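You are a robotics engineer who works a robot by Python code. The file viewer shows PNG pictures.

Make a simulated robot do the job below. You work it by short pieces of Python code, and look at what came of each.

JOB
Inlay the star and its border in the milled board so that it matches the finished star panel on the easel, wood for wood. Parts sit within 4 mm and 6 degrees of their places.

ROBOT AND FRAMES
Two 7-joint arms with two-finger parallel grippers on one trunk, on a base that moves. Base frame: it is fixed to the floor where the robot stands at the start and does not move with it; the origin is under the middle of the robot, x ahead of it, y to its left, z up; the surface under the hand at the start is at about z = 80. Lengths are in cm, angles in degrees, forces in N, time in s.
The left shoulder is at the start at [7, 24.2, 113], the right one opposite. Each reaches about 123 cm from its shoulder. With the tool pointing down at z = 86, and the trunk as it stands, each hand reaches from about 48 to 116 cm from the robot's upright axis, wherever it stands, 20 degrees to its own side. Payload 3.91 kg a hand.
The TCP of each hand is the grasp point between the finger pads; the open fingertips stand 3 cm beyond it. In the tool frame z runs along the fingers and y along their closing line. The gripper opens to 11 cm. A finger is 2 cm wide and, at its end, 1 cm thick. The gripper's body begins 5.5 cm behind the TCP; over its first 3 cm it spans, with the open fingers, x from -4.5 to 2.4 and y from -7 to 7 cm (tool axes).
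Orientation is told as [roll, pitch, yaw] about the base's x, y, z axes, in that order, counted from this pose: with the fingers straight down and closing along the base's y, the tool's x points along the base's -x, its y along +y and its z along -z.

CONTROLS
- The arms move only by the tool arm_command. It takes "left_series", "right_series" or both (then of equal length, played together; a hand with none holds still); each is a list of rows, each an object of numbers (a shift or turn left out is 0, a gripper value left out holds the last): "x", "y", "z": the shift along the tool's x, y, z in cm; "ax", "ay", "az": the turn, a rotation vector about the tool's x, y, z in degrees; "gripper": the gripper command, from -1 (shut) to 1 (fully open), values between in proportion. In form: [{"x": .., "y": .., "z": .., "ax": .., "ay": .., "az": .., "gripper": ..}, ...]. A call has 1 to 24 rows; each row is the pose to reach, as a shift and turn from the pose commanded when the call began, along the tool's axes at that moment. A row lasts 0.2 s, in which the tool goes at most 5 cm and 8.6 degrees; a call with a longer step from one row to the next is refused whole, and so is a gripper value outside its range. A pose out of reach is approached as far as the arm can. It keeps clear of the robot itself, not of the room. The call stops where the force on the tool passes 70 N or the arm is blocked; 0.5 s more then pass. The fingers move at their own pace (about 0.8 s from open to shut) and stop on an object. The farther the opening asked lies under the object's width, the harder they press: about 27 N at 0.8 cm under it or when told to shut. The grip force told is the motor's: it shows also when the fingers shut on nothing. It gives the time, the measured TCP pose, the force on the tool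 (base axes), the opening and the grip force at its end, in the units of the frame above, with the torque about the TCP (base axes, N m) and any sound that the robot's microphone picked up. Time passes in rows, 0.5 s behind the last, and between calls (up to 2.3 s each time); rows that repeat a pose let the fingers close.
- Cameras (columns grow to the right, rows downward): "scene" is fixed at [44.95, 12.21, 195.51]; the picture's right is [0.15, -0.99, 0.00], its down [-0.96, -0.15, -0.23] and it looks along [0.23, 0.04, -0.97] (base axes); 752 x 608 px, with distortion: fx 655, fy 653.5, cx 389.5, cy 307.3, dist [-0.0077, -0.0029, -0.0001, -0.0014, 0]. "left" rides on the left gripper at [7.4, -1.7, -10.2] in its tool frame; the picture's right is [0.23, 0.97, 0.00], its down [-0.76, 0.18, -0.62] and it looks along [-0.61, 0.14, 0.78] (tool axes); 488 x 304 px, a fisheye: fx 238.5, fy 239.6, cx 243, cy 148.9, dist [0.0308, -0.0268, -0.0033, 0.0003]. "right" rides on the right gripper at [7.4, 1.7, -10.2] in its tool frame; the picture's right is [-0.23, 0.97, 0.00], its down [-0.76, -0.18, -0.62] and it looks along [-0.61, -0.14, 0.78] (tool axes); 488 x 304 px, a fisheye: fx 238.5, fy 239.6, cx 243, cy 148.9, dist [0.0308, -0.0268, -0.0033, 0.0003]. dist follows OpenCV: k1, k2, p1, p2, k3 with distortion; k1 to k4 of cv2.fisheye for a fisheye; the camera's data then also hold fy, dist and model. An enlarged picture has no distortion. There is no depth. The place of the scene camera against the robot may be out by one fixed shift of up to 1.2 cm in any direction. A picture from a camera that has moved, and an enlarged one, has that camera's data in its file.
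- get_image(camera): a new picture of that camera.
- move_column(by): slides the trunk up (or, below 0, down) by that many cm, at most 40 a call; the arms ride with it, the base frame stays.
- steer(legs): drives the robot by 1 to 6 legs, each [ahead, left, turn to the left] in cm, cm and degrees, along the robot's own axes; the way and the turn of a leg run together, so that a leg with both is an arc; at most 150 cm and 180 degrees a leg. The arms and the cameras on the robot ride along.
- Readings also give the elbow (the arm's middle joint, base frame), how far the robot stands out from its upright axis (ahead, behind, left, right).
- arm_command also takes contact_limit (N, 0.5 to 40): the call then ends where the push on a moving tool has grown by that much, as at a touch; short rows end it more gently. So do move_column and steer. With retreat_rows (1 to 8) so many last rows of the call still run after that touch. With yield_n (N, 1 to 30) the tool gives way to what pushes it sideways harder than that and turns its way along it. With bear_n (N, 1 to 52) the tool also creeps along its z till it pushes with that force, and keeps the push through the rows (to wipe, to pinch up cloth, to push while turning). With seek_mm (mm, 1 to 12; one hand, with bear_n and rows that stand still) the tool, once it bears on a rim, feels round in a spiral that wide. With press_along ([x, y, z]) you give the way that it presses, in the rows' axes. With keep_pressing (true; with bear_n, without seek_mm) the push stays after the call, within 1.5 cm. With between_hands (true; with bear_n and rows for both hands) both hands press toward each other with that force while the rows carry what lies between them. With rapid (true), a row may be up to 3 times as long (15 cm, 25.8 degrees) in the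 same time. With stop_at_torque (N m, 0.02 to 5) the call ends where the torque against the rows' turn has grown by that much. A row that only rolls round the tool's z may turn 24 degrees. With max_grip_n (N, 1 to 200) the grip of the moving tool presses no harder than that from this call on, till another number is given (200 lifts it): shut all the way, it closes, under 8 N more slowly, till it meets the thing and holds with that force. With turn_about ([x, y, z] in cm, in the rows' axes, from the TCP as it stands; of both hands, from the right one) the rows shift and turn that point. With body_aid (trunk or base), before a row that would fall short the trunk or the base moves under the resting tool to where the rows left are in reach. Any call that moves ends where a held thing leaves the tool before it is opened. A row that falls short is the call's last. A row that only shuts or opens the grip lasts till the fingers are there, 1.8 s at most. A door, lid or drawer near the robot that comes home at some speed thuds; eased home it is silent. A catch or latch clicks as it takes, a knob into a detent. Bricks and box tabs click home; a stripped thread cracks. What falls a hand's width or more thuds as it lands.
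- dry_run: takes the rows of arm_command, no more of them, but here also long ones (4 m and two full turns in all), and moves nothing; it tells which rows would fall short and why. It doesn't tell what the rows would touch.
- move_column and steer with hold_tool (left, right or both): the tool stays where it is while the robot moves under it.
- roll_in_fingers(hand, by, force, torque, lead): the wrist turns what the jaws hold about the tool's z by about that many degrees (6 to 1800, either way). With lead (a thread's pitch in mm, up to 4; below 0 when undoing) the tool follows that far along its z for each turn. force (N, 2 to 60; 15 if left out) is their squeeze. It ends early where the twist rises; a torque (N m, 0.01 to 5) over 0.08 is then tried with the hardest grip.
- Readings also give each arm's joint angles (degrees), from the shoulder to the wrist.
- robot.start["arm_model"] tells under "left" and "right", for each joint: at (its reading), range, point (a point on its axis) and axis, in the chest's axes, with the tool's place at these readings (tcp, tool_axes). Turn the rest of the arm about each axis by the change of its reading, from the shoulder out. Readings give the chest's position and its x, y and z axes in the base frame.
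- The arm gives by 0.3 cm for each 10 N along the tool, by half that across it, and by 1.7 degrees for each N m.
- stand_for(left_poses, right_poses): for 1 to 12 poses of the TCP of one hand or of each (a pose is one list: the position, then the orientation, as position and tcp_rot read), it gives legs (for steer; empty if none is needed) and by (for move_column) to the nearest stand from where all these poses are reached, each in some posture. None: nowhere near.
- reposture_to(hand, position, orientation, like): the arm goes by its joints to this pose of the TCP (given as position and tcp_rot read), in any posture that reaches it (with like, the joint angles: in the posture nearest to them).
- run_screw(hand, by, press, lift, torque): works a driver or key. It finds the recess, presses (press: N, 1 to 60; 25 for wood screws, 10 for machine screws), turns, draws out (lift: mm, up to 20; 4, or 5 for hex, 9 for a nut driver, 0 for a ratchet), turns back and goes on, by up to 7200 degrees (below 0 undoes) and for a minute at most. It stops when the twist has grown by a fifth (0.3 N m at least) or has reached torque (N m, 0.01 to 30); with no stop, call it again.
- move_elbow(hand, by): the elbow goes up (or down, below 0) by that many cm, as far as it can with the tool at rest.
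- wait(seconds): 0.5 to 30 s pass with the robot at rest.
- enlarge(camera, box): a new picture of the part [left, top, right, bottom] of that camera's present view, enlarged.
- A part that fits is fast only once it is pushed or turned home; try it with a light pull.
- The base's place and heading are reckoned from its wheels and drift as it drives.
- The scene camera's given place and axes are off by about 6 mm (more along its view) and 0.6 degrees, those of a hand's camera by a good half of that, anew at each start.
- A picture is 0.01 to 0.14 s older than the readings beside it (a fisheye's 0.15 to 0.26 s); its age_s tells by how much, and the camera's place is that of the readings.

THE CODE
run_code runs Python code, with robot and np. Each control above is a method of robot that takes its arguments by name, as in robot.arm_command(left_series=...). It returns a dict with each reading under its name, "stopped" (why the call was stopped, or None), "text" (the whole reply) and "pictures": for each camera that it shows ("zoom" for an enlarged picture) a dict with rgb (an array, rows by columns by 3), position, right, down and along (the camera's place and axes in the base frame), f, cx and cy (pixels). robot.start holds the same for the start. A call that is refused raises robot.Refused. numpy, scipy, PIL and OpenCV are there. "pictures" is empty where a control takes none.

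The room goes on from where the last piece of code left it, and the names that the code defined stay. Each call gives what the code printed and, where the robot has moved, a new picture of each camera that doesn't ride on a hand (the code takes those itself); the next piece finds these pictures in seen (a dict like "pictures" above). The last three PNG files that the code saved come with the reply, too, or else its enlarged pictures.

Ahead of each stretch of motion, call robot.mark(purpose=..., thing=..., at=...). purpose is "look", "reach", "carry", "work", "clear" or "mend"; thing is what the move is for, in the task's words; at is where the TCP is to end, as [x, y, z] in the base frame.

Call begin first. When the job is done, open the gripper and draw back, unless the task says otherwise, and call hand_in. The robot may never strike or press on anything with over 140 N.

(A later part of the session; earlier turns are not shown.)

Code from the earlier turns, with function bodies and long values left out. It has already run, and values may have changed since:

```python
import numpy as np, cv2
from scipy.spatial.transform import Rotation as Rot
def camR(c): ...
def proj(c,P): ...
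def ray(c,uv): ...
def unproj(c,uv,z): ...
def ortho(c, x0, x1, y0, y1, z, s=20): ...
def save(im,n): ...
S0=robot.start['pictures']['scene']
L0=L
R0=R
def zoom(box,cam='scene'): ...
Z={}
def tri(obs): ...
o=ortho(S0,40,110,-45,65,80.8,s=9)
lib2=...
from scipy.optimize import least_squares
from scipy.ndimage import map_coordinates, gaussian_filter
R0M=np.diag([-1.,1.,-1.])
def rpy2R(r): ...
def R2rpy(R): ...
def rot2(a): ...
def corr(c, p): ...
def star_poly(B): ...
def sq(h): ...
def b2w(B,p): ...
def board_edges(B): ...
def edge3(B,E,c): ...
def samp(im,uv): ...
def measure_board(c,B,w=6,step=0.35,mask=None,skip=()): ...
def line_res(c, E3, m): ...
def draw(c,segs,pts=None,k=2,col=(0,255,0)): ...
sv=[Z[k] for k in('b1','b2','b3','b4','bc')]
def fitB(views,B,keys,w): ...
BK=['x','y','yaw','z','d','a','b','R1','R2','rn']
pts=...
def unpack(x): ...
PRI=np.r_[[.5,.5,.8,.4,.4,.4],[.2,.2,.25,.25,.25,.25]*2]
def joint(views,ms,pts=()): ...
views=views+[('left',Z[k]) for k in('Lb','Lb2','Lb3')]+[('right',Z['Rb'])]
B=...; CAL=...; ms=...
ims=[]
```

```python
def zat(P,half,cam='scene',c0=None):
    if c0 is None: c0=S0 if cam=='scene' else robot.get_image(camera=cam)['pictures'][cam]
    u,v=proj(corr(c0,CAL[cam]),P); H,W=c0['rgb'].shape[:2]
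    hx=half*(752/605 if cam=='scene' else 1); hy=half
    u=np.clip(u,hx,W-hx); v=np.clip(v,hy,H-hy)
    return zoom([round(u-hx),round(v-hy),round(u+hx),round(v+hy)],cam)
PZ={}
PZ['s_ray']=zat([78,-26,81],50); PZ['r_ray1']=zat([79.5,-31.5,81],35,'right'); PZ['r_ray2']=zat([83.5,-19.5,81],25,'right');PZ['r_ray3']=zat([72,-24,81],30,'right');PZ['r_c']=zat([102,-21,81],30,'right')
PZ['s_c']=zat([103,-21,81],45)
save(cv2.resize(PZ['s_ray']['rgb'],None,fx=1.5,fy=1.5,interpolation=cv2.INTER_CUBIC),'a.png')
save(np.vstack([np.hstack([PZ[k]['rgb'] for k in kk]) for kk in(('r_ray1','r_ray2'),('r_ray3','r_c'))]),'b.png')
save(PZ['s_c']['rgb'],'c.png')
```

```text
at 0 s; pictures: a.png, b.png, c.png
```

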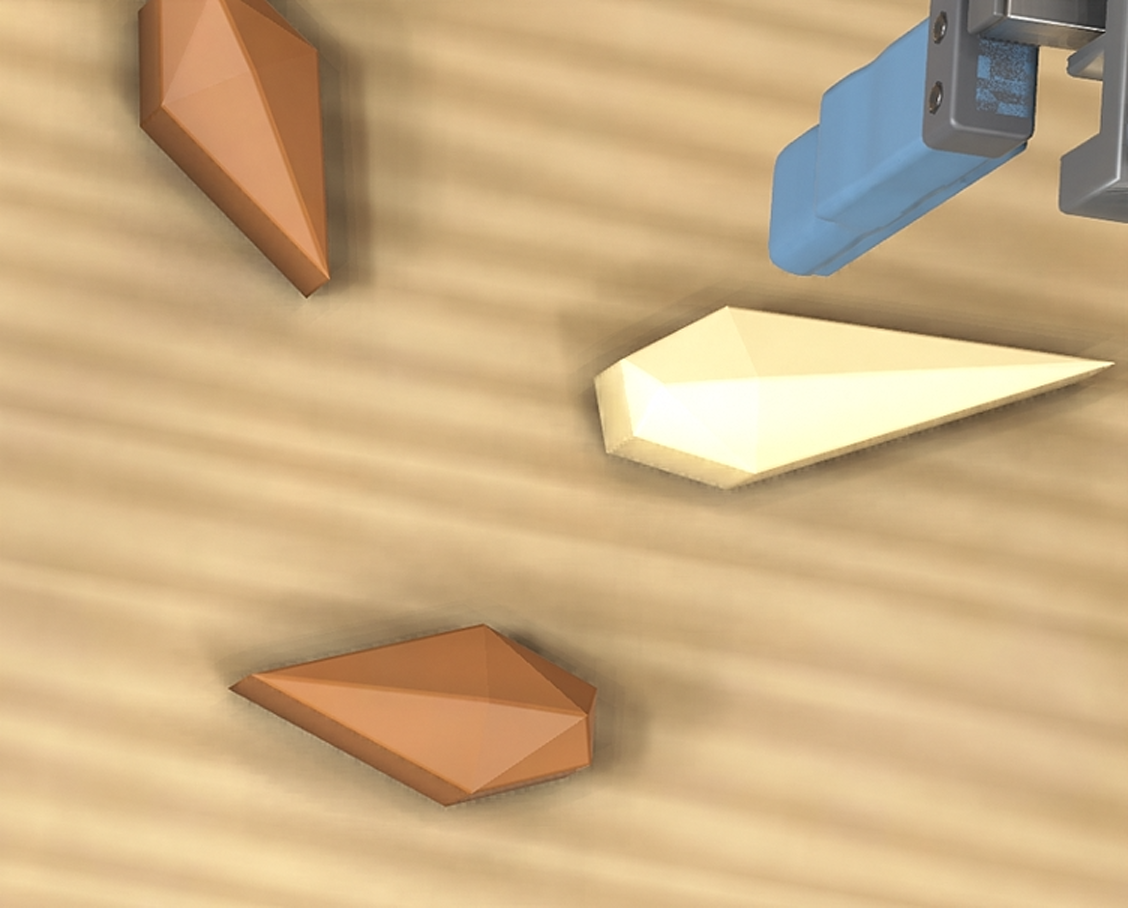

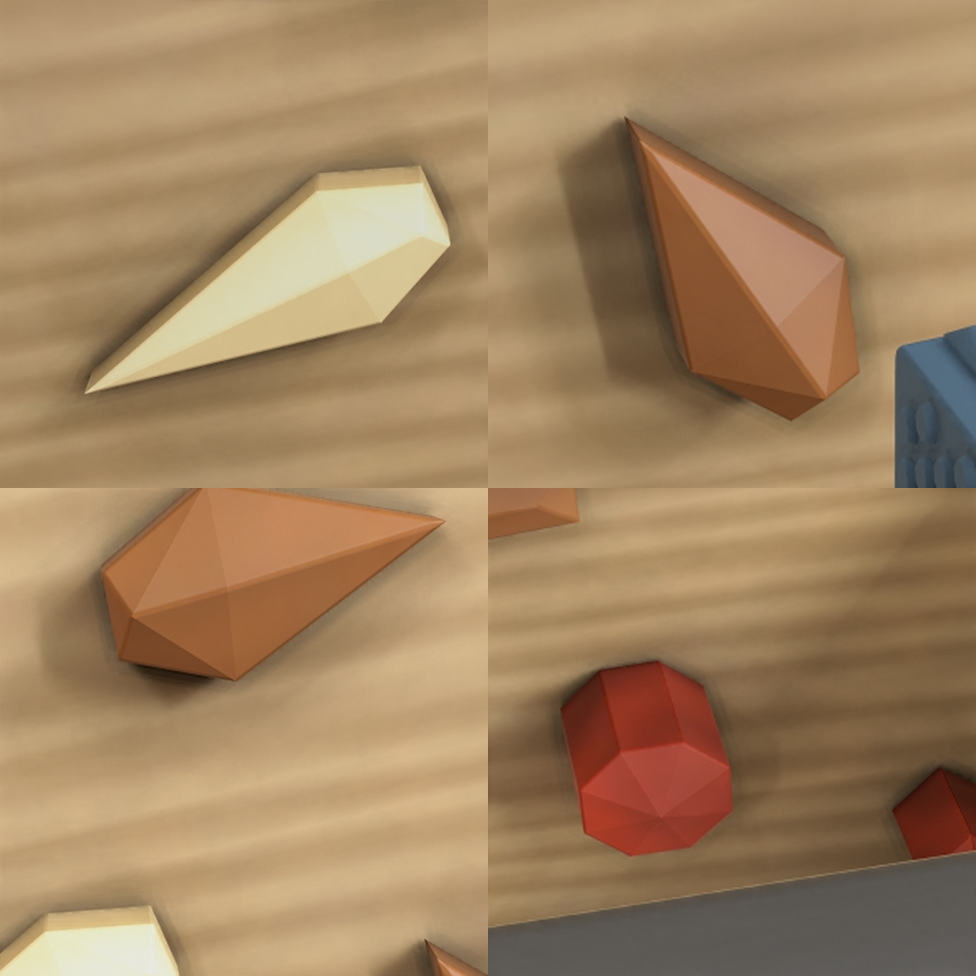

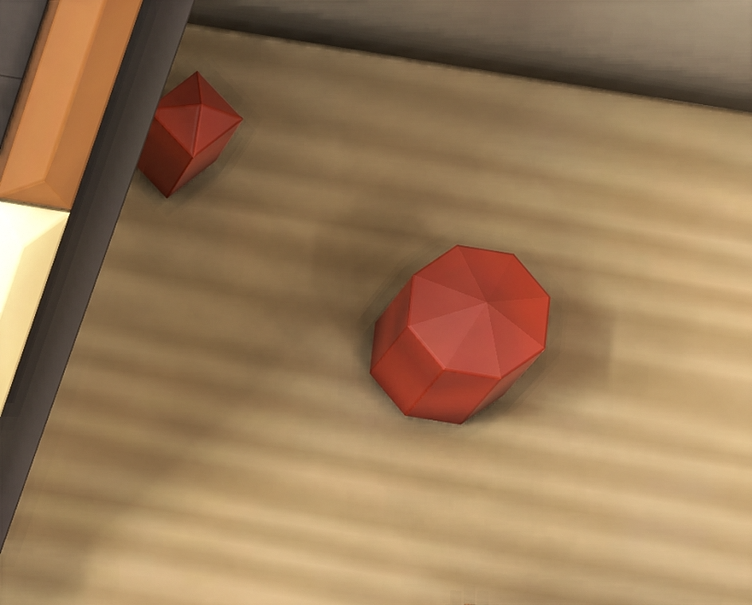

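```python
cs=corr(PZ['s_ray'],CAL['scene']); 
def T(n,a,ua,b,ub):
    P,e=tri([(a,ua),(b,ub)]); print(n,P.round(2),round(e[0],2)); return P
f=lambda u:(np.array(u)+0.5)/1.5-0.5
c1=corr(PZ['r_ray1'],CAL['right']); c2=corr(PZ['r_ray2'],CAL['right'])
P={}
for n,a,b in [('tip',(1114,364),(85,393)),('sh1',(728,306),(382,322)),('sh2',(757,472),(317,191)),('sh2b',(730,489),(320,173)),('in1',(625,359),(450,244)),('in2',(635,435),(421,183)),('in2b',(607,453),(420,167)),('r1',(752,380),(351,272)),('r2',(664,384),(421,235))]:
    P[n]=T(n,cs,f(a),c1,b)
D=lambda a,b:round(float(np.linalg.norm((a-b)[:2])),2)
print('len',D(P['tip'],(P['in1']+P['in2'])/2),'w',D(P['sh1'],P['sh2']),'inner',D(P['in1'],P['in2']),'sh',D((P['sh1']+P['sh2'])/2,(P['in1']+P['in2'])/2))
for n,a,b in [('tipb',(308,296),(138,118)),('tip',(330,279),(152,143)),('sh1',(317,48),(204,372)),('sh2',(163,105),(357,259))]:
    P[n]=T(n,cs,f(a),c2,b)
print('w',D(P['sh1'],P['sh2']),'tip-sh',D((P['sh1']+P['sh2'])/2,P['tip']))
cs=corr(PZ['s_c'],CAL['scene']); c3=corr(PZ['r_c'],CAL['right'])
for n,a,b in [('ap',(486,303),(170,329)),('t1',(500,378),(134,263)),('t2',(444,370),(196,255)),('t3',(408,326),(242,281)),('t5',(458,246),(205,359)),('t6',(514,254),(144,367)),('b1',(461,423),(116,182)),('b2',(406,415),(171,173)),('b3',(371,372),(217,199))]:
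    P[n]=T(n,cs,a,c3,b)
print(D(P['t1'],P['t5']),D(P['t2'],P['t6']))
PZ['l_1']=zat([81,29,81],32,'left');PZ['l_2']=zat([85.5,37,81],16,'left');PZ['l_3']=zat([73,39,81],52,'left');PZ['l_4']=zat([75,54,81],35,'left')
save(np.vstack([np.hstack([PZ[k]['rgb'] for k in kk]) for kk in(('l_1','l_2'),('l_3','l_4'))]),'b.png')
PZ['s_1']=zat([101,30,81],50);save(PZ['s_1']['rgb'],'a.png')
PZ['s_2']=zat([59,32,81],55);save(PZ['s_2']['rgb'],'c.png')
```

```text
tip [ 81.33 -36.17  81.96] 0.06
sh1 [ 81.34 -28.66  81.85] 0.04
sh2 [ 78.08 -29.47  81.76] 0.04
sh2b [ 78.02 -29.41  80.55] 0.05
in1 [ 79.93 -26.74  81.84] 0.03
in2 [ 78.51 -27.13  81.57] 0.04
in2b [ 78.52 -27.11  80.12] 0.07
r1 [ 79.83 -29.09  82.25] 0.09
r2 [ 79.39 -27.34  82.38] 0.04
len 9.47 w 3.35 inner 1.47 sh 2.19
tipb [ 80.73 -20.95  80.25] 0.03
tip [ 80.74 -20.96  81.64] 0.06
sh1 [ 85.44 -20.31  81.63] 0.02
sh2 [ 83.77 -17.37  81.7 ] 0.05
w 3.38 tip-sh 4.4
ap [101.91 -23.13  83.93] 0.03
t1 [ 99.96 -23.79  83.45] 0.01
t2 [ 99.95 -22.27  83.5 ] 0.02
t3 [101.12 -21.21  83.47] 0.02
t5 [103.64 -22.33  83.55] 0.02
t6 [103.68 -23.88  83.46] 0.03
b1 [ 99.87 -23.74  80.47] 0.05
b2 [ 99.98 -22.28  80.32] 0.0
b3 [101.09 -21.19  80.39] 0.01
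3.96 4.07
at 0 s; pictures: b.png, a.png, c.png
```

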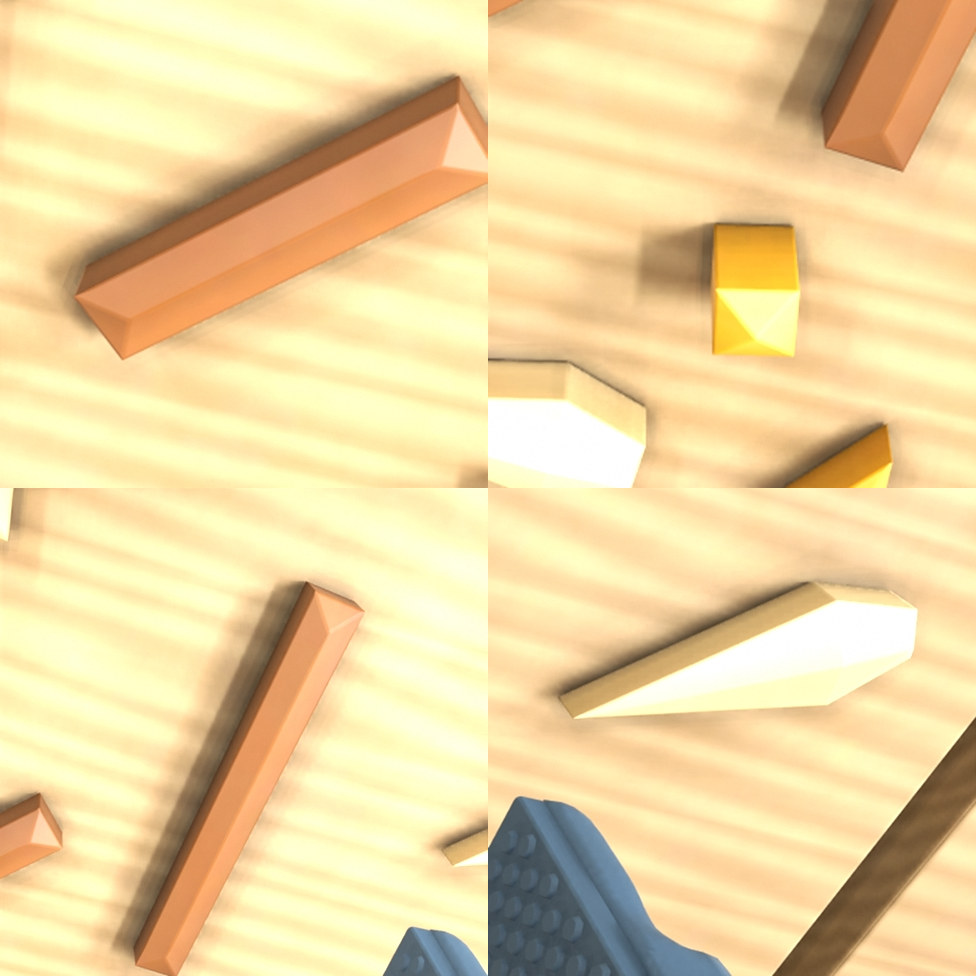

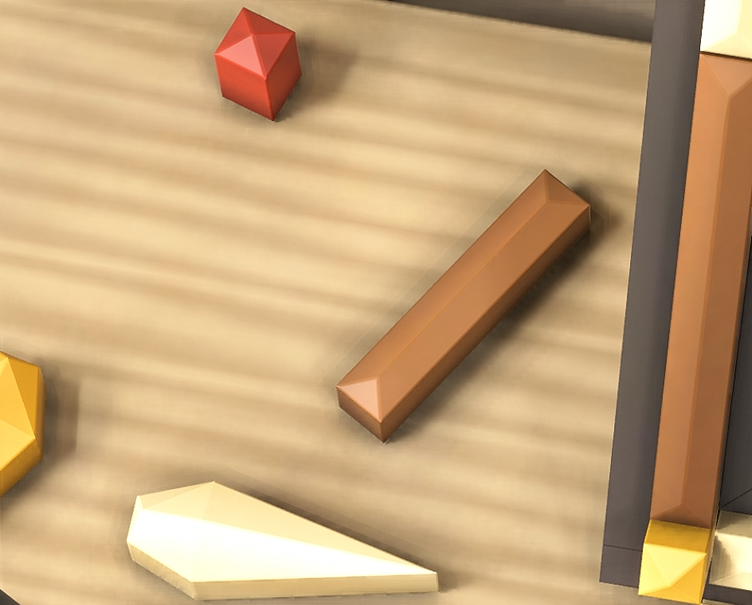

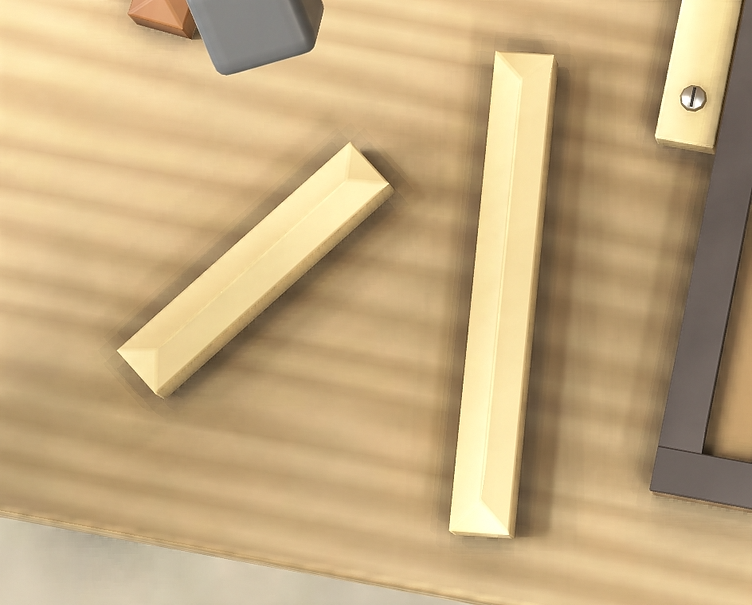

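```python
Sc=corr(S0,CAL['scene'])
o=ortho(Sc,45,118,-45,65,81.7,s=12); 
for x in range(50,118,10): cv2.putText(o,str(x),(2,int((118-x)*12)),0,0.4,(0,0,255)); cv2.line(o,(0,int((118-x)*12)),(10,int((118-x)*12)),(0,0,255))
for y in range(-40,66,10): cv2.putText(o,str(y),(int((65-y)*12),20),0,0.4,(0,0,255)); cv2.line(o,(int((65-y)*12),0),(int((65-y)*12),10),(0,0,255))
save(o,'a.png')
Z['E']=zoom([380,10,630,240]); ce=corr(Z['E'],CAL['scene'])
uvs=np.array([(113,38),(677,123),(524,566),(69,492)],float)
def f(x):
    Rr=Rot.from_euler('ZY',[x[3],-x[4]],degrees=True).as_matrix(); h=16.3
    Pp=np.array([(h,h,0),(h,-h,0),(-h,-h,0),(-h,h,0)])@Rr.T+x[:3]
    f.P=Pp
    return (proj(ce,Pp)-uvs).ravel()
s=least_squares(f,[100,5,95,0,50]); print(s.x.round(2),s.fun.round(1)); print(f.P.round(1))
print(unproj(Sc,[(203,78),(395,107),(600,143),(751,162)],80.3).round(1))
print(unproj(Sc,[(122,384),(751,497)],80.3).round(1))
```

```text
[100.87   5.12  94.92  -0.92  59.98] [ 0.   0.4  0.7 -0.5 -1.2  0.   0.3  0.1]
[[109.3  21.3 109. ]
 [108.8 -11.3 109. ]
 [ 92.5 -11.   80.8]
 [ 93.   21.6  80.8]]
[[112.4  61.9  80.3]
 [112.   23.3  80.3]
 [110.5 -16.8  80.3]
 [111.1 -45.5  80.3]]
[[ 50.8  62.2  80.3]
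 [ 49.2 -47.6  80.3]]
at 0 s; pictures: a.png
```

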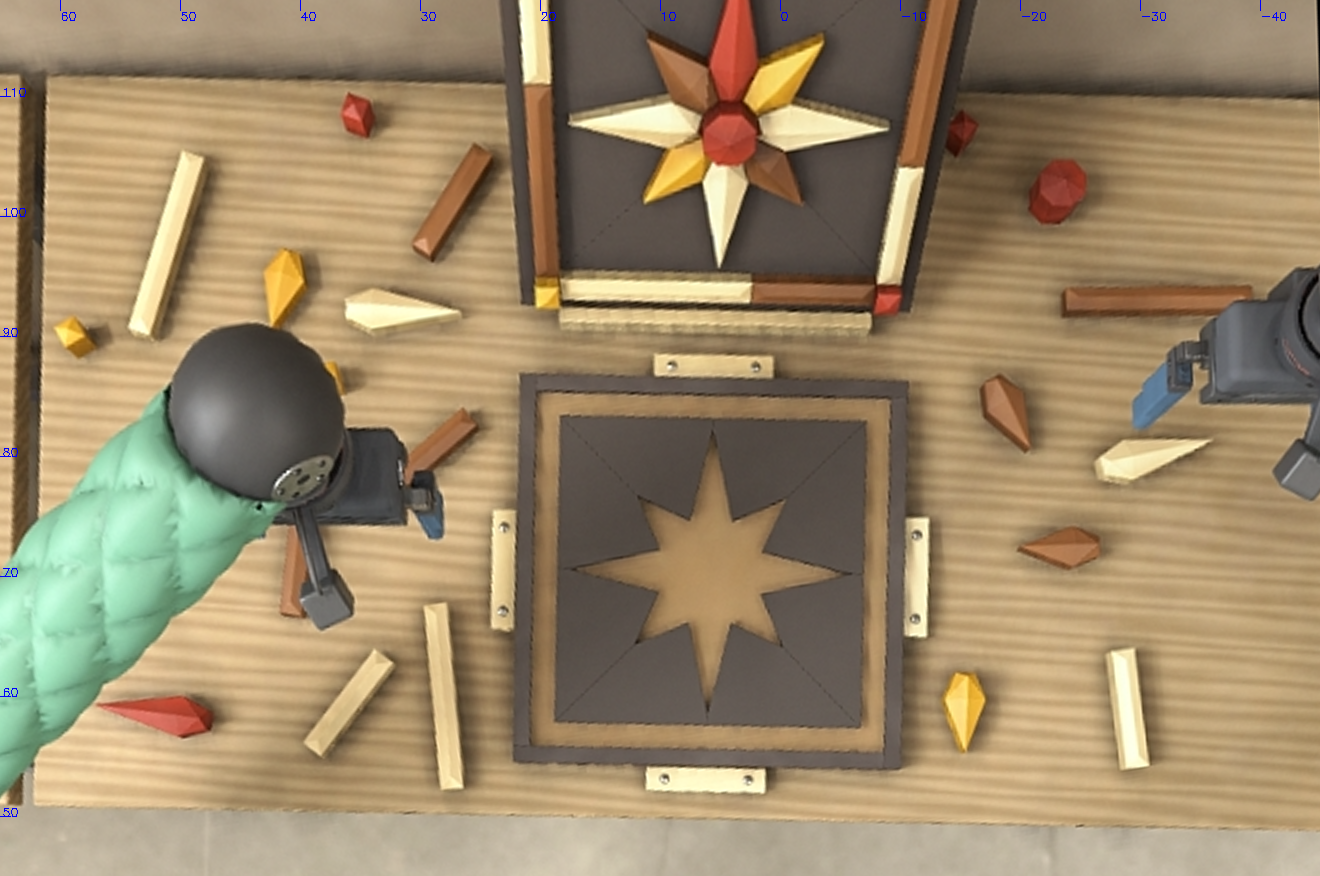

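```python
lib3='''
def shape(kind,D):
    # vertices, faces (counter-clockwise from outside); rays have their origin at the star's middle
    if kind in('LS','SS'):
        l=D['L'+kind]/2; w=D['w']/2; h=D['h']; poly=[(l,-w),(l,w),(-l,w),(-l,-w)]
        top=[(l-D['e'],0,D['H']),(-l+D['e'],0,D['H'])]; tf=[(4,5,8),(5,6,9,8),(6,7,9),(7,4,8,9)]
    elif kind=='C':
        w=D['wc']/2; h=D['hc']; poly=[(w,-w),(w,w),(-w,w),(-w,-w)]; top=[(0,0,D['Hc'])]; tf=[(4+i,4+(i+1)%4,8) for i in range(4)]
    elif kind=='O':
        r=D['wo']/2/np.cos(np.pi/8); h=D['ho']; poly=[rot2(22.5+45*i)@[r,0] for i in range(8)]; top=[(0,0,D['Ho'])]; tf=[(8+i,8+(i+1)%8,16) for i in range(8)]
    else:
        h=D['h']; r0=D['r0']; poly=[(r0,D['wi']/2),(r0,-D['wi']/2),(D['s'+kind],-D['w'+kind]/2),(D['t'+kind],0),(D['s'+kind],D['w'+kind]/2)]
        top=[(r0+0.5,0,D['Hr'])]; tf=[(5,6,10),(6,7,10),(7,8,10),(8,9,10),(9,5,10)]
    n=len(poly); V=[(p[0],p[1],0) for p in poly]+[(p[0],p[1],h) for p in poly]+top
    F=[tuple(range(n))[::-1]]+[(i,(i+1)%n,n+(i+1)%n,n+i) for i in range(n)]+tf
    return np.array(V,float),F,n
def vis_edges(V,F,n,cp,kind,sil_only=False):
    fr=[]
    for f in F:
        N=np.cross(V[f[1]]-V[f[0]],V[f[2]]-V[f[0]]); N/=np.linalg.norm(N); v=cp-V[f[0]]; fr.append(N@v/np.linalg.norm(v))
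    ed={}
    for f,x in zip(F,fr):
        for i in range(len(f)): ed.setdefault(tuple(sorted((f[i],f[(i+1)%len(f)]))),[]).append(x)
    out=[]
    for e,x in ed.items():
        if max(x)<=0: continue
        sil=min(x)<=0
        if max(e)>=2*n and not sil and kind in('LR','SR'): continue
        if not sil and (sil_only or min(x)<0.08): continue
        out.append((e[0],e[1],sil))
    return out
def place3(V,pose):
    # pose: x,y,z,yaw[,roll,pitch]
    r=list(pose[4:6]) if len(pose)>4 else [0,0]
    return V@Rot.from_euler('xyz',r+[pose[3]],degrees=True).as_matrix().T+np.array(pose[:3])
def robot_px(c):
    im=c['rgb'].astype(int); r,g,b=im[...,0],im[...,1],im[...,2]
    return ((b>r+8)|(g>r+12)).astype(np.uint8)
def measure_part(c,kind,D,pose,w=6,step=0.2,sil_only=False,hide=None,thr=5):
    V,F,n=shape(kind,D); V=place3(V,pose); im=c['rgb'].astype(np.float32);H,W=im.shape[:2]
    bad=cv2.dilate(robot_px(c),np.ones((9,9),np.uint8))
    if hide is not None: bad=bad|hide
    ed=vis_edges(V,F,n,np.array(c['position']),kind,sil_only); out=[]; offs=np.arange(-w-3,w+3.01,0.5)
    for a,b,sil in ed:
        Ln=np.linalg.norm(V[b]-V[a]); ts=np.arange(0.15,Ln-0.1,step)/Ln
        if len(ts)==0: continue
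        P=V[a]+ts[:,None]*(V[b]-V[a]); uv=proj(c,P); tg=proj(c,P+(V[b]-V[a])/Ln*0.05)-uv
        if np.linalg.norm(uv[0]-uv[-1])<5: continue
        tg/=np.linalg.norm(tg,axis=1,keepdims=True); nn=np.stack([-tg[:,1],tg[:,0]],-1)
        ok=(uv[:,0]>w+4)&(uv[:,0]<W-w-5)&(uv[:,1]>w+4)&(uv[:,1]<H-w-5)
        uv=uv[ok];nn=nn[ok];tg=tg[ok]
        if not len(uv): continue
        pr=sum(samp(im,uv[:,None]+offs[None,:,None]*nn[:,None]+k*tg[:,None]) for k in(-3,-1.5,0,1.5,3))/5
        g=np.linalg.norm(pr[:,2:]-pr[:,:-2],axis=-1)
        for j in range(len(uv)):
            k=np.argmax((g[j]*np.exp(-0.5*(offs[1:-1]/(0.8*w))**2))[4:-4])+4
            if g[j,k]<thr or g[j,k]<g[j,k-1]*0.9 or g[j,k]<g[j,k+1]*0.9: continue
            ks=np.arange(k-3,k+4); ww=np.clip(g[j,ks]-0.5*g[j,k],0,None)
            p=uv[j]+(offs[ks+1]*ww).sum()/ww.sum()*nn[j]
            if bad[int(p[1]),int(p[0])] or bad[int(uv[j,1]),int(uv[j,0])]: continue
            out.append((a,b,1.0 if sil else 0.6,*p))
    return np.array(out).reshape(-1,5)
def part_res(c,V,m):
    d=ray(c,m[:,3:5]); p=np.array(c['position']); N=np.cross(V[m[:,0].astype(int)]-p,V[m[:,1].astype(int)]-p); N/=np.linalg.norm(N,axis=1,keepdims=True)
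    return (N*d).sum(-1)*c['f']*m[:,2]
def part_segs(c,kind,D,pose):
    V,F,n=shape(kind,D); V=place3(V,pose)
    return [np.array([V[a],V[b]]) for a,b,s in vis_edges(V,F,n,np.array(c['position']),kind)]
def chamfer_search(cs,kind,D,pose,rng=0.9,ra=8,st=0.1):
    # coarse search over x,y,yaw by edge strength across the model's edges
    V0,F,n=shape(kind,D); mid=V0[:n].mean(0)[:2]; best=(-1,None)
    G=[]
    for c in cs:
        im=gaussian_filter(c['rgb'].astype(np.float32),(1,1,0))
        gx=np.gradient(im,axis=1);gy=np.gradient(im,axis=0)
        m=np.sqrt((gx**2+gy**2).sum(-1)); m=m-gaussian_filter(m,4)*0.8
        m=np.clip(m,0,8)*(1-cv2.dilate(robot_px(c),np.ones((7,7),np.uint8)))
        G.append(gaussian_filter(m,1.2))
    g=np.arange(-rng,rng+1e-6,st); dx,dy=[a.ravel() for a in np.meshgrid(g,g)]; Dl=np.stack([dx,dy,0*dx],-1)
    sa=np.degrees(st/max(np.linalg.norm(V0[:n,:2]-mid,axis=1).max(),1))
    for da in np.arange(-ra,ra+1e-6,min(sa,3)):
        p=np.array(pose,float); p[:2]+=rot2(pose[3])@mid-rot2(pose[3]+da)@mid; p[3]+=da
        V=place3(V0,p); sc=np.zeros(len(Dl))
        for c,m in zip(cs,G):
            P=np.concatenate([V[a]+np.arange(0.1,np.linalg.norm(V[b]-V[a]),0.3)[:,None]*(V[b]-V[a])/np.linalg.norm(V[b]-V[a]) for a,b,s in vis_edges(V,F,n,np.array(c['position']),kind)])
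            uv=proj(c,P[None]+Dl[:,None]); sc+=map_coordinates(m,[uv[...,1],uv[...,0]],order=1).sum(1)
        k=np.argmax(sc)
        if sc[k]>best[0]: q=p.copy(); q[:3]+=Dl[k]; best=(sc[k],q)
    return best[1]
def pmid(kind,D,pose):
    V,F,n=shape(kind,D); V=place3(V,pose); return (V.max(0)+V.min(0))/2
'''
open('lib3.py','w').write(lib3); exec(lib3)
DIM=dict(LLS=15.3,LSS=10.1,w=1.85,h=1.4,H=1.9,e=0.75,wc=1.85,hc=2.6,Hc=3.1,wo=3.72,ho=3.1,Ho=3.6,r0=2.02,wi=1.49,sLR=4.21,wLR=3.35,tLR=11.49,sSR=4.2,wSR=3.36,tSR=8.58,Hr=2.0)
ZT=80.3
def rp(tip,inn,kind):
    tip=np.array(tip);d=tip-np.array(inn);a=np.degrees(np.arctan2(d[1],d[0])); o=tip-rot2(a)@[DIM['t'+kind],0]; return [o[0],o[1],ZT,a]
px=lambda u,v:(118-v/12,65-u/12)
cl=corr(PZ['l_4'],CAL['left']); a=unproj(cl,[(87,230),(428,143)],81.7); print(a)
cl=corr(PZ['l_3'],CAL['left']); b=unproj(cl,[(340,112),(156,480)],81.7); print(b)
cl=corr(PZ['l_1'],CAL['left']); c_=unproj(cl,[(99,326),(478,140)],81.7); print(c_)
cl=corr(PZ['l_2'],CAL['left']); d_=unproj(cl,[(228,289),(312,290),(306,354),(225,353)],82.9); print(d_)
def sp(p,q):
    p=np.array(p[:2]);q=np.array(q[:2]);m=(p+q)/2;d=p-q;return [m[0],m[1],ZT,(np.degrees(np.arctan2(d[1],d[0]))+90)%180-90]
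PARTS=dict(
 lc1=['LS',sp(px(193,153),px(140,331))],lc2=['LS',sp(px(436,604),px(452,788))],lb1=['LS',sp(*b)],lb2=['LS',sp(px(1064,299),px(1252,297))],
 sb1=['SS',sp(px(483,148),px(422,254))],sb2=['SS',sp(*c_)],sc1=['SS',sp(px(385,655),px(313,750))],sc2=['SS',sp(px(1123,649),px(1136,768))],
 cr1=['C',[107.7,35.0,ZT,25]],cr2=['C',[106.5,-14.7,ZT,35]],cy1=['C',[89.8,58.7,ZT,40]],cy2=['C',[*d_.mean(0)[:2],ZT,12]],
 O=['O',[101.8,-23.05,ZT,0]],
 ry1=['SR',rp(px(276,326),px(287,249),'SR')],ry2=['SR',rp(px(965,752),px(965,672),'SR')],rb1=['SR',rp((80.74,-20.96),px(993,377),'SR')],rb2=['SR',rp(px(1021,549),px(1099,546),'SR')],
 rc1=['LR',rp(px(460,313),px(345,308),'LR')],rc2=['LR',rp(a[0,:2],a[1,:2],'LR')],rc3=['LR',rp((81.33,-36.17),(79.22,-26.93),'LR')],rr=['LR',rp(px(98,705),px(212,717),'LR')])
hand_of=dict(lb1='left',sb2='left',cy2='left',rc2='left',rc1='left',lb2='right',O='right',rb1='right',rc3='right',rb2='right')
PV={}
for k,(kind,pose) in PARTS.items():
    m=pmid(kind,DIM,pose); v=[]
    if k not in('rc2',): v.append(('scene',zat(m,50)))
    if k in hand_of:
        n=hand_of[k]; c0=L0 if n=='left' else R0
        V=place3(shape(kind,DIM)[0],pose); uv=proj(corr(c0,CAL[n]),V); v.append((n,zat(m,max(25,np.ptp(uv,axis=0).max()*0.62+4),n,c0)))
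    PV[k]=v
    PARTS[k][1]=chamfer_search([corr(c,CAL[n]) for n,c in v],kind,DIM,pose,rng=0.7,ra=25 if kind in 'CO' else 4)
    print(k,np.round(pose,2),PARTS[k][1].round(2))
def crop_part(c,kind,pose,m=None,size=240):
    im=draw(c,part_segs(c,kind,DIM,pose),m,k=2); uv=proj(c,place3(shape(kind,DIM)[0],pose))*2
    ce=(uv.max(0)+uv.min(0))/2; hs=np.ptp(uv,axis=0).max()/2+25
    M=np.array([[size/2/hs,0,size/2-ce[0]*size/2/hs],[0,size/2/hs,size/2-ce[1]*size/2/hs]])
    return cv2.warpAffine(cv2.GaussianBlur(im,(0,0),max(0.3,hs/size*0.7)),M,(size,size))
def sheet(ims,n=6):
    ims=ims+[ims[0]*0]*(-len(ims)%n); return np.vstack([np.hstack(ims[i:i+n]) for i in range(0,len(ims),n)])
save(sheet([crop_part(corr(c,CAL[n]),*PARTS[k]) for k in PARTS for n,c in PV[k]]),'a.png')
```

```text
[[74.70741028 49.10169571 81.7       ]
 [69.88159747 57.42836033 81.7       ]]
[[66.79623131 40.77167457 81.7       ]
 [81.96045889 39.05749824 81.7       ]]
[[83.20649105 25.87915784 81.7       ]
 [76.8231434  33.25779621 81.7       ]]
[[85.49344988 36.5458032  82.9       ]
 [85.08482435 38.39066143 82.9       ]
 [86.89934466 38.75709828 82.9       ]
 [87.30267613 36.92785846 82.9       ]]
lc1 [ 97.83  51.12  80.3  -16.58] [ 97.63  51.12  80.3  -16.86]
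lc2 [60.   28.   80.3   4.97] [60.   28.   80.3   5.43]
lb1 [74.38 39.91 80.3  -6.45] [74.48 39.91 80.3  -6.73]
lb2 [ 93.17 -31.5   80.3  -89.39] [ 93.17 -31.6   80.3  -89.67]
sb1 [101.25  27.29  80.3  -29.92] [101.45  27.29  80.3  -31.69]
sb2 [ 80.01  29.57  80.3  -49.14] [ 80.11  29.47  80.3  -48.67]
sc1 [ 59.46  35.92  80.3  -37.16] [ 59.56  35.92  80.3  -37.81]
sc2 [ 58.96 -29.12  80.3    6.23] [ 58.86 -29.22  80.3    6.7 ]
cr1 [107.7  35.   80.3  25. ] [108.2  35.2  80.3   0. ]
cr2 [106.5 -14.7  80.3  35. ] [106.9 -15.   80.3  49. ]
cy1 [89.8 58.7 80.3 40. ] [89.9 58.7 80.3 30. ]
cy2 [86.2  37.66 80.3  12.  ] [86.3  37.66 80.3  11.  ]
O [101.8  -23.05  80.3    0.  ] [101.9  -23.05  80.3    0.61]
ry1 [ 99.33  40.79  80.3  171.87] [ 99.08  40.4   80.3  167.87]
ry2 [ 63.91 -15.42  80.3  180.  ] [ 63.91 -15.33  80.3  181.24]
rb1 [  88.26  -16.83   80.3  -151.22] [  88.26  -16.83   80.3  -151.29]
rb2 [ 72.58 -28.66  80.3   92.2 ] [ 72.58 -28.56  80.3   90.82]
rc1 [ 92.42  38.15  80.3  -92.49] [ 92.32  38.15  80.3  -91.36]
rc2 [ 68.95  59.04  80.3  -59.91] [ 68.99  59.07  80.3  -60.48]
rc3 [ 78.77 -24.97  80.3  -77.14] [ 78.75 -24.97  80.3  -76.86]
rr [58.05 45.41 80.3  83.99] [57.66 45.73 80.3  81.7 ]
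at 0 s; pictures: a.png
```

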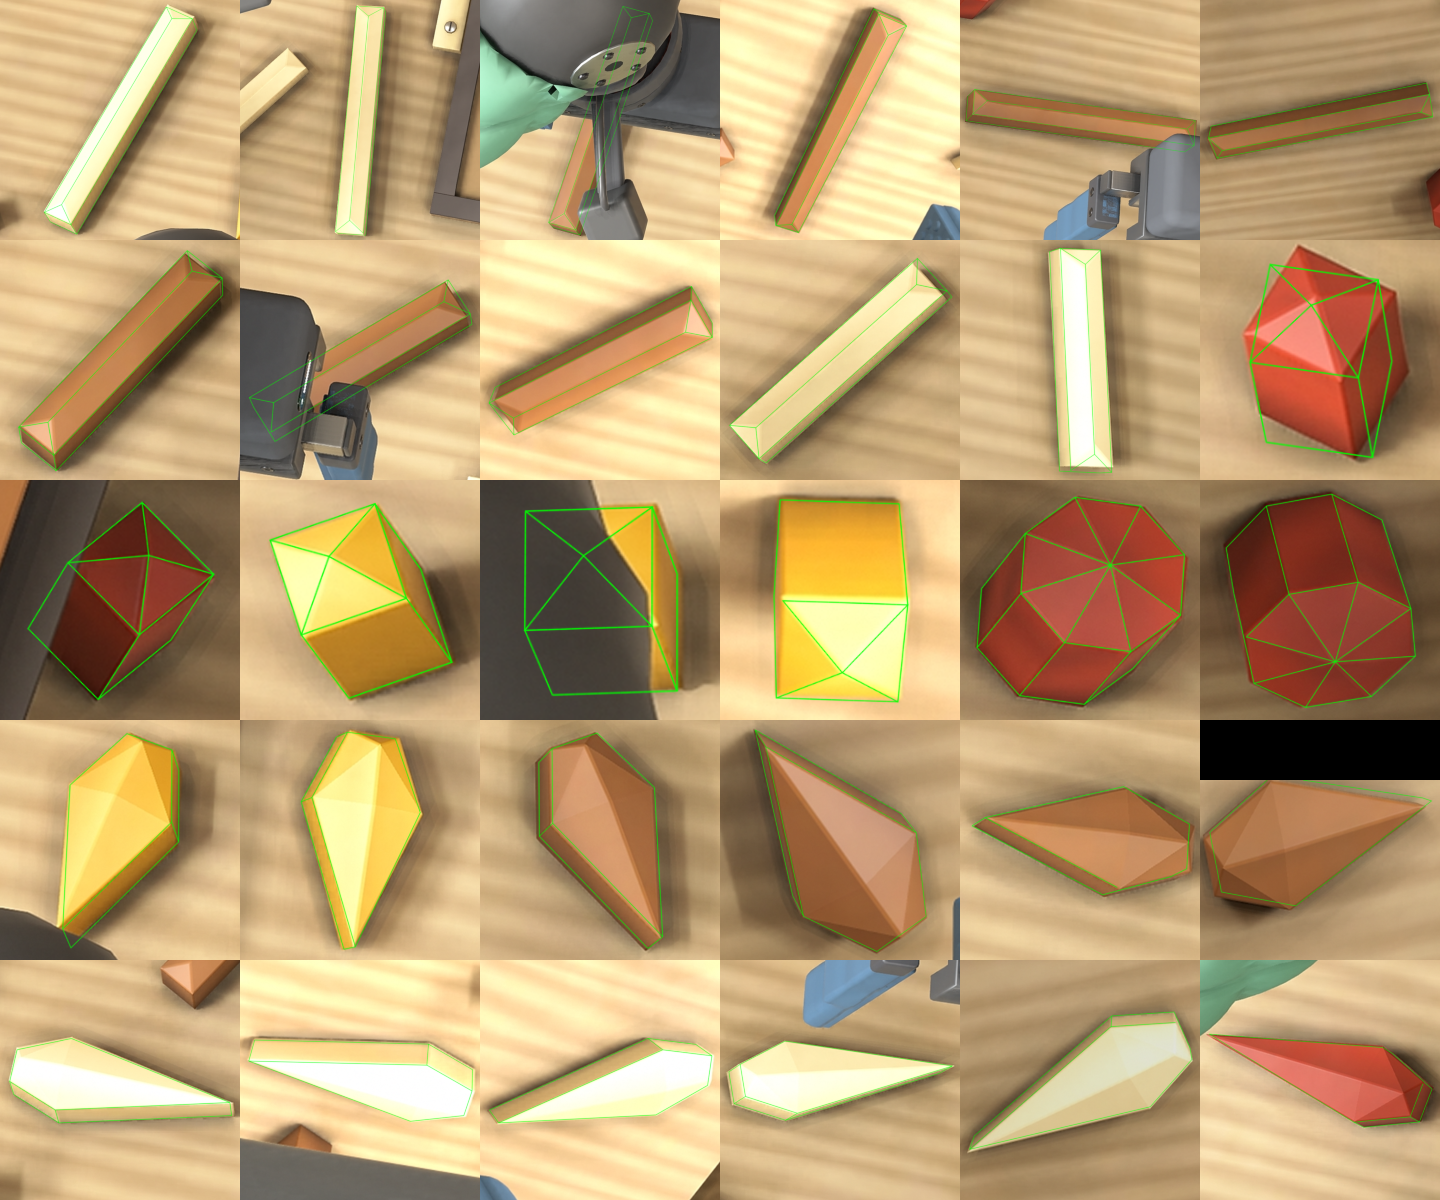

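```python
PARTS['cr1'][1]=chamfer_search([corr(c,CAL[n]) for n,c in PV['cr1']],'C',DIM,[108,35.1,ZT,-25],rng=0.5,ra=20)
for k in('lb1','sb2','cy2'): PV[k]=PV[k][1:]
DIM['LSS']=9.95
names=list(PARTS)
def fit_all(w,DK):
    global ZT
    ms={k:[measure_part(corr(c,CAL[n]),*[PARTS[k][0],DIM,PARTS[k][1]],w=w) for n,c in PV[k]] for k in names}
    cc={k:[corr(c,CAL[n]) for n,c in PV[k]] for k in names}
    def f(x):
        D=dict(DIM);D.update(zip(DK,x)); z=x[len(DK)]; r=[]
        for i,k in enumerate(names):
            p=x[len(DK)+1+3*i:][:3]; V=place3(shape(PARTS[k][0],D)[0],[p[0],p[1],z,p[2]])
            for c,m in zip(cc[k],ms[k]): r.append(part_res(c,V,m))
        return np.concatenate(r)
    x0=np.r_[[DIM[k] for k in DK],ZT,np.concatenate([np.array(PARTS[k][1])[[0,1,3]] for k in names])]
    s=least_squares(f,x0,loss='cauchy',f_scale=0.7,max_nfev=25); x=s.x
    DIM.update(zip(DK,x)); ZT=x[len(DK)]
    for i,k in enumerate(names):
        p=x[len(DK)+1+3*i:][:3]; PARTS[k][1]=np.array([p[0],p[1],ZT,p[2]])
    print({k:round(float(v),3) for k,v in DIM.items()},ZT,np.median(abs(s.fun)))
    return ms
DK=[k for k in DIM if k not in('r0','Hr')]
for w in(9,5,3): ms=fit_all(w,DK)
for k in names: print(k,PARTS[k][1].round(2))
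save(sheet([crop_part(corr(c,CAL[n]),*PARTS[k]) for k in PARTS for n,c in PV[k]]),'a.png')
```

```text
{'LLS': 15.436, 'LSS': 9.864, 'w': 1.883, 'h': 1.483, 'H': 1.81, 'e': 0.867, 'wc': 1.877, 'hc': 2.623, 'Hc': 3.211, 'wo': 3.739, 'ho': 3.216, 'Ho': 3.809, 'r0': 2.02, 'wi': 1.526, 'sLR': 4.274, 'wLR': 3.385, 'tLR': 11.674, 'sSR': 4.249, 'wSR': 3.392, 'tSR': 8.631, 'Hr': 2.0} 80.15705613465941 0.3439322753501057
{'LLS': 15.444, 'LSS': 9.86, 'w': 1.885, 'h': 1.481, 'H': 1.804, 'e': 0.878, 'wc': 1.879, 'hc': 2.624, 'Hc': 3.216, 'wo': 3.739, 'ho': 3.218, 'Ho': 3.813, 'r0': 2.02, 'wi': 1.523, 'sLR': 4.286, 'wLR': 3.384, 'tLR': 11.681, 'sSR': 4.251, 'wSR': 3.392, 'tSR': 8.649, 'Hr': 2.0} 80.15407126559565 0.3193276640062404
{'LLS': 15.442, 'LSS': 9.859, 'w': 1.885, 'h': 1.481, 'H': 1.8, 'e': 0.875, 'wc': 1.879, 'hc': 2.62, 'Hc': 3.209, 'wo': 3.742, 'ho': 3.21, 'Ho': 3.806, 'r0': 2.02, 'wi': 1.526, 'sLR': 4.294, 'wLR': 3.385, 'tLR': 11.678, 'sSR': 4.252, 'wSR': 3.391, 'tSR': 8.65, 'Hr': 2.0} 80.16021520899427 0.2940737692495733
lc1 [ 97.77  51.13  80.16 -17.05]
lc2 [60.01 28.02 80.16  5.28]
lb1 [74.5  39.95 80.16 -6.34]
lb2 [ 93.2  -31.64  80.16 -89.36]
sb1 [101.44  27.32  80.16 -31.95]
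sb2 [ 80.09  29.57  80.16 -48.92]
sc1 [ 59.46  36.    80.16 -37.59]
sc2 [ 58.99 -29.25  80.16   7.25]
cr1 [108.44  35.18  80.16 -19.08]
cr2 [106.94 -15.02  80.16  47.84]
cy1 [89.93 58.71 80.16 30.34]
cy2 [86.31 37.68 80.16 11.43]
O [101.92 -23.09  80.16  -1.27]
ry1 [ 99.09  40.29  80.16 165.97]
ry2 [ 63.97 -15.49  80.16 179.91]
rb1 [  88.36  -16.8    80.16 -151.46]
rb2 [ 72.54 -28.71  80.16  90.44]
rc1 [ 92.42  38.26  80.16 -91.75]
rc2 [ 68.97  59.21  80.16 -60.42]
rc3 [ 78.76 -24.97  80.16 -76.44]
rr [57.73 45.71 80.16 82.3 ]
at 0 s; pictures: a.png
```

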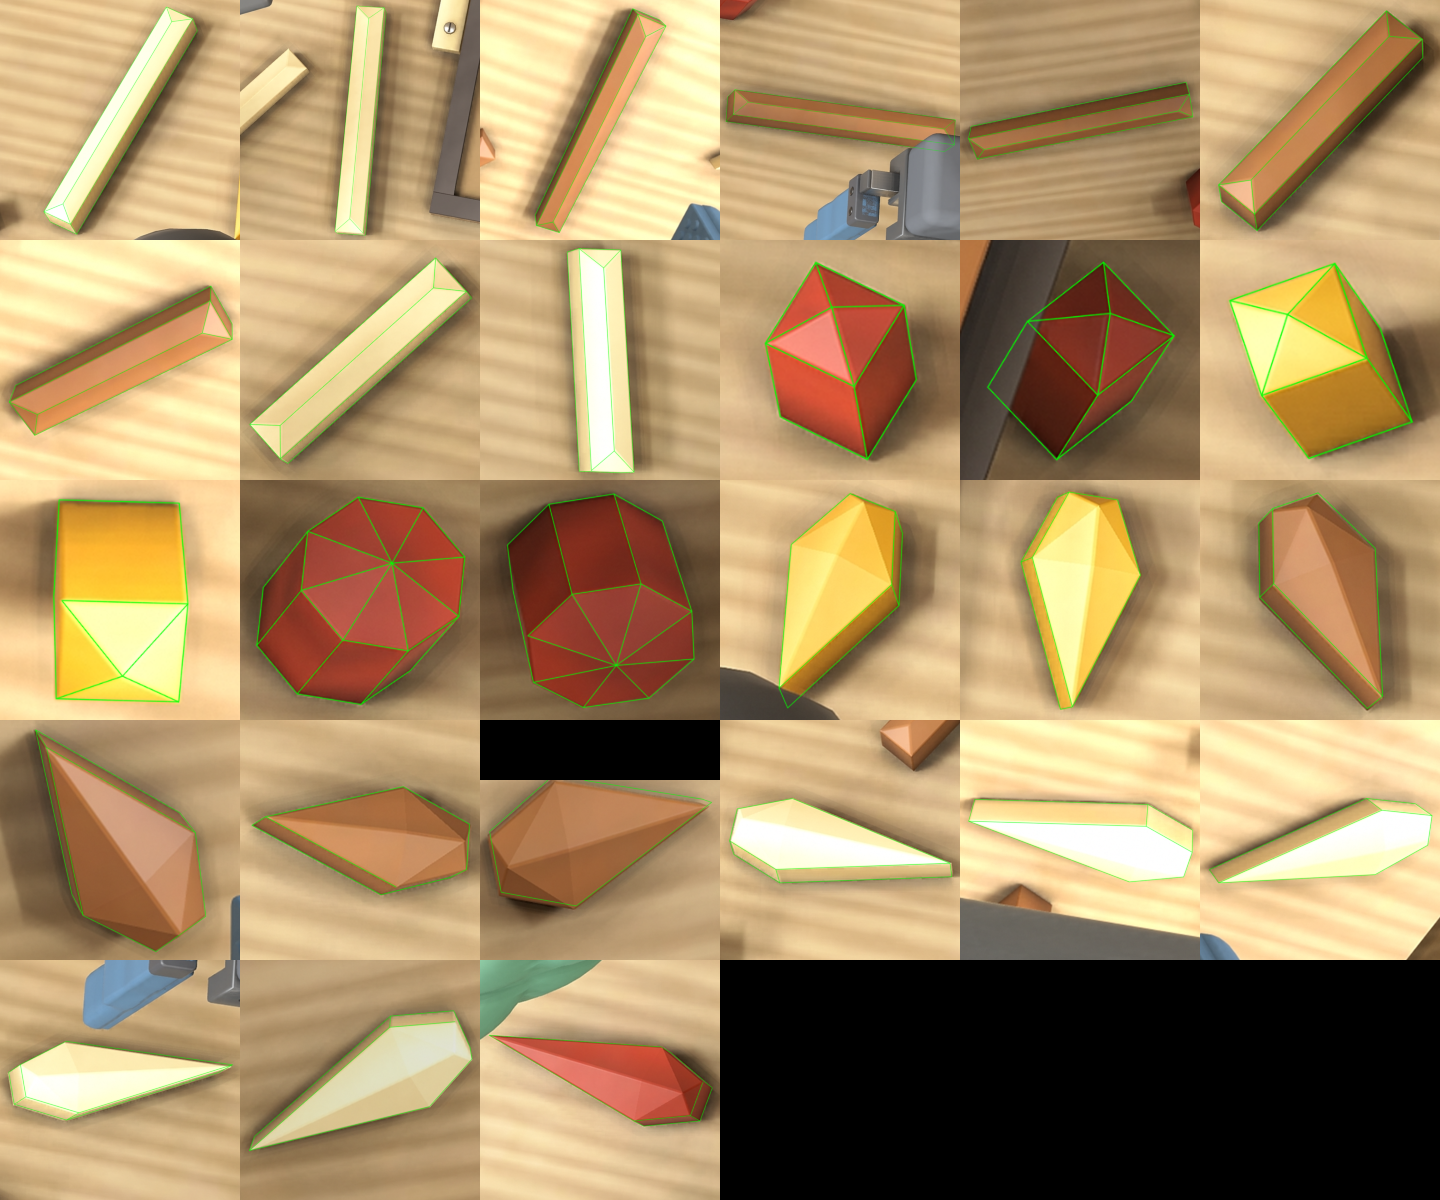

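```python
d0=0.04
for k in('r0','sLR','tLR','sSR','tSR'): DIM[k]-=d0
for k,(kind,p) in PARTS.items():
    if kind in('LR','SR'): p[:2]+=rot2(p[3])@[d0,0]
MOUNT={'left':(np.array([7.4,-1.7,-10.2]),),'right':(np.array([7.4,1.7,-10.2]),)}
ST=robot.start
def tcp(h,st=None):
    st=st or ST
    return np.array(st[h+'_position'],float),rpy2R(st[h+'_tcp_rot'])
for h,c in(('left',L0),('right',R0)):
    p,Rm=tcp(h); print(h,(Rm.T@(c['position']-p)).round(3),(camR(c)@Rm).round(4))
FZ={}
ims=[]
for h,c in(('left',L0),('right',R0)):
    p,Rm=tcp(h)
    for s in(-1,1):
        z=zat(p+Rm@[0,s*5.7,1.8],34,h,c); FZ[h,s]=z
        w=s*5.495;V=np.array([(1,w,-2),(1,w,3),(-1,w,3),(-1,w,-2),(1,w+s,3),(1,w+s,-2)])@Rm.T+p
        ims.append(draw(corr(z,CAL[h]),[V[[0,1]],V[[1,2]],V[[2,3]],V[[1,4]],V[[4,5]]],k=1))
save(sheet(ims,2),'a.png')
```

```text
left [  7.535  -1.711 -10.094] [[ 0.2287  0.9735 -0.001 ]
 [-0.7615  0.1782 -0.6232]
 [-0.6065  0.1433  0.7821]]
right [  7.49    1.652 -10.163] [[-0.2281  0.9737  0.    ]
 [-0.7624 -0.1786 -0.6219]
 [-0.6056 -0.1419  0.783 ]]
at 0 s; pictures: a.png
```

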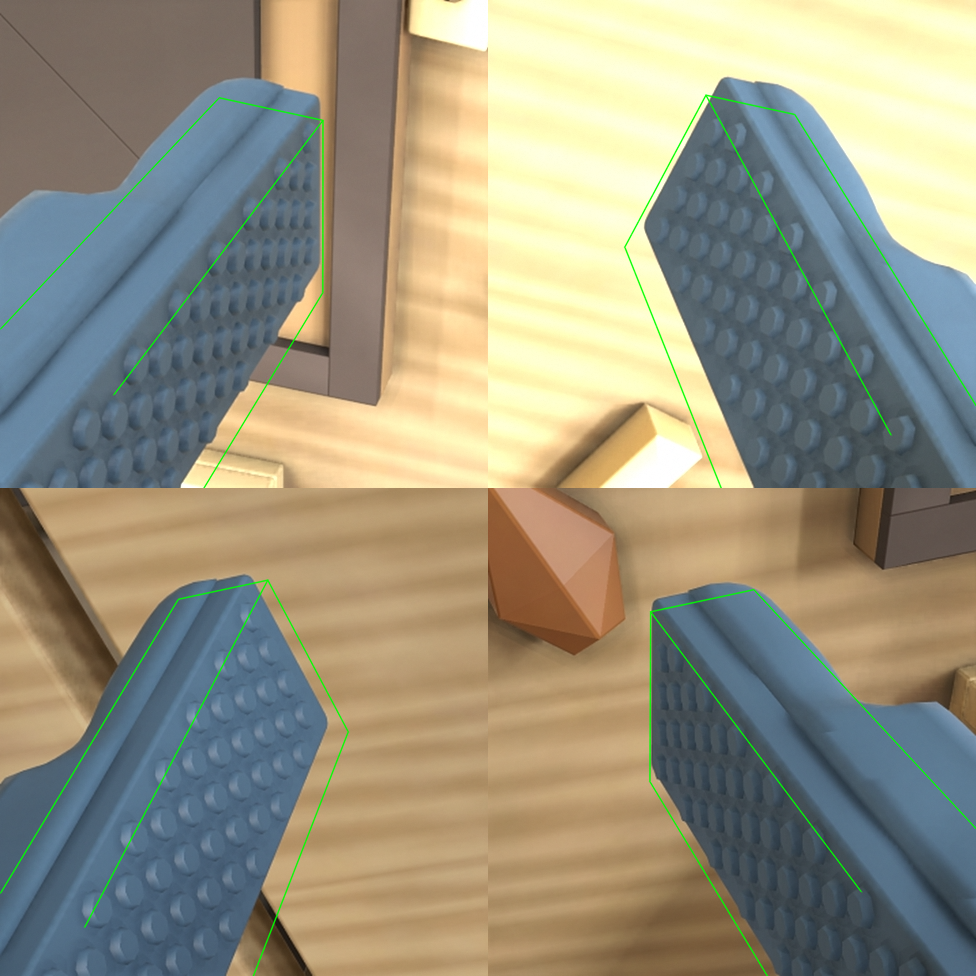

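```python
FP={('left',-1):[(320,96),(320,266)],('left',1):[(234,74),(155,226)],('right',-1):[(250,84),(329,235)],('right',1):[(165,108),(162,281)]}
for h in('left','right'):
    p,Rm=tcp(h)
    for yh in(5.495,5.57):
        def f(x):
            r=[]
            for s in(-1,1):
                V=np.array([(x[0],x[2]+s*yh,x[3]),(x[1],x[2]+s*yh,x[3])])@Rm.T+p
                r.append((proj(corr(FZ[h,s],CAL[h]),V)-FP[h,s]).ravel())
            return np.concatenate(r)
        s=least_squares(f,[1,-1,0,3]); print(h,yh,s.x.round(2),s.fun.round(1))
lib4='''
def fk(h,q,st):
    M=ARM[h]; Rr=np.eye(3); t=np.zeros(3); pts=[]
    for i in range(7):
        a=np.array(M['axis'][i]); a=a/np.linalg.norm(a); p=np.array(M['point'][i]); pts.append(Rr@p+t)
        Ri=Rot.from_rotvec(a*np.radians(q[i]-M['at'][i])).as_matrix()
        t=Rr@(p-Ri@p)+t; Rr=Rr@Ri
    C=np.array(st['chest axes']).T; cp=np.array(st['chest position'])
    return C@(Rr@np.array(M['tcp'])+t)+cp, C@Rr@np.array(M['tool_axes']).T, np.array(pts)@C.T+cp
'''
ARM=robot.start['arm_model']; exec(lib4)
for h in('left','right'):
    p,Rm,pts=fk(h,ST[h+'_joint angles'],ST); print(p.round(2),R2rpy(Rm).round(2)); print(pts.round(1))
Z['gl']=zoom([215,175,375,330]);Z['gr']=zoom([630,215,752,345])
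save(Z['gl']['rgb'],'a.png');save(Z['gr']['rgb'],'b.png')
```

```text
left 5.495 [ 1.3  -0.62  0.01  2.89] [ 0.  -0.6  0.1  0.3  0.7  1.1 -0.9 -0.8]
left 5.57 [ 1.22 -0.73  0.03  3.07] [ 0.  -0.6  0.1  0.3  0.7  1.1 -0.9 -0.8]
right 5.495 [ 1.23 -0.73 -0.04  2.81] [-1.4 -1.2  1.2 -0.2 -0.9  1.8  1.3 -0.4]
right 5.57 [ 1.15 -0.84 -0.06  2.99] [-1.4 -1.2  1.2 -0.2 -0.9  1.8  1.3 -0.4]
[ 68.05  31.62 106.14] [-0.01 -0.33 -0.14]
[[  7.   15.5 113.1]
 [  7.   24.2 113.1]
 [ 15.8  37.4 109.8]
 [ 39.3  66.7 103.7]
 [ 50.6  56.9 110.5]
 [ 67.9  31.6 125.1]
 [ 68.   31.6 119.6]]
[ 75.49 -28.25 106.62] [-0.09 -0.49  0.11]
[[  7.  -15.6 113.1]
 [  7.  -24.3 113.1]
 [ 17.6 -36.2 110. ]
 [ 45.  -61.9 104.4]
 [ 56.8 -52.6 111. ]
 [ 75.3 -28.2 125.6]
 [ 75.4 -28.2 120.1]]
at 0 s; pictures: a.png, b.png
```

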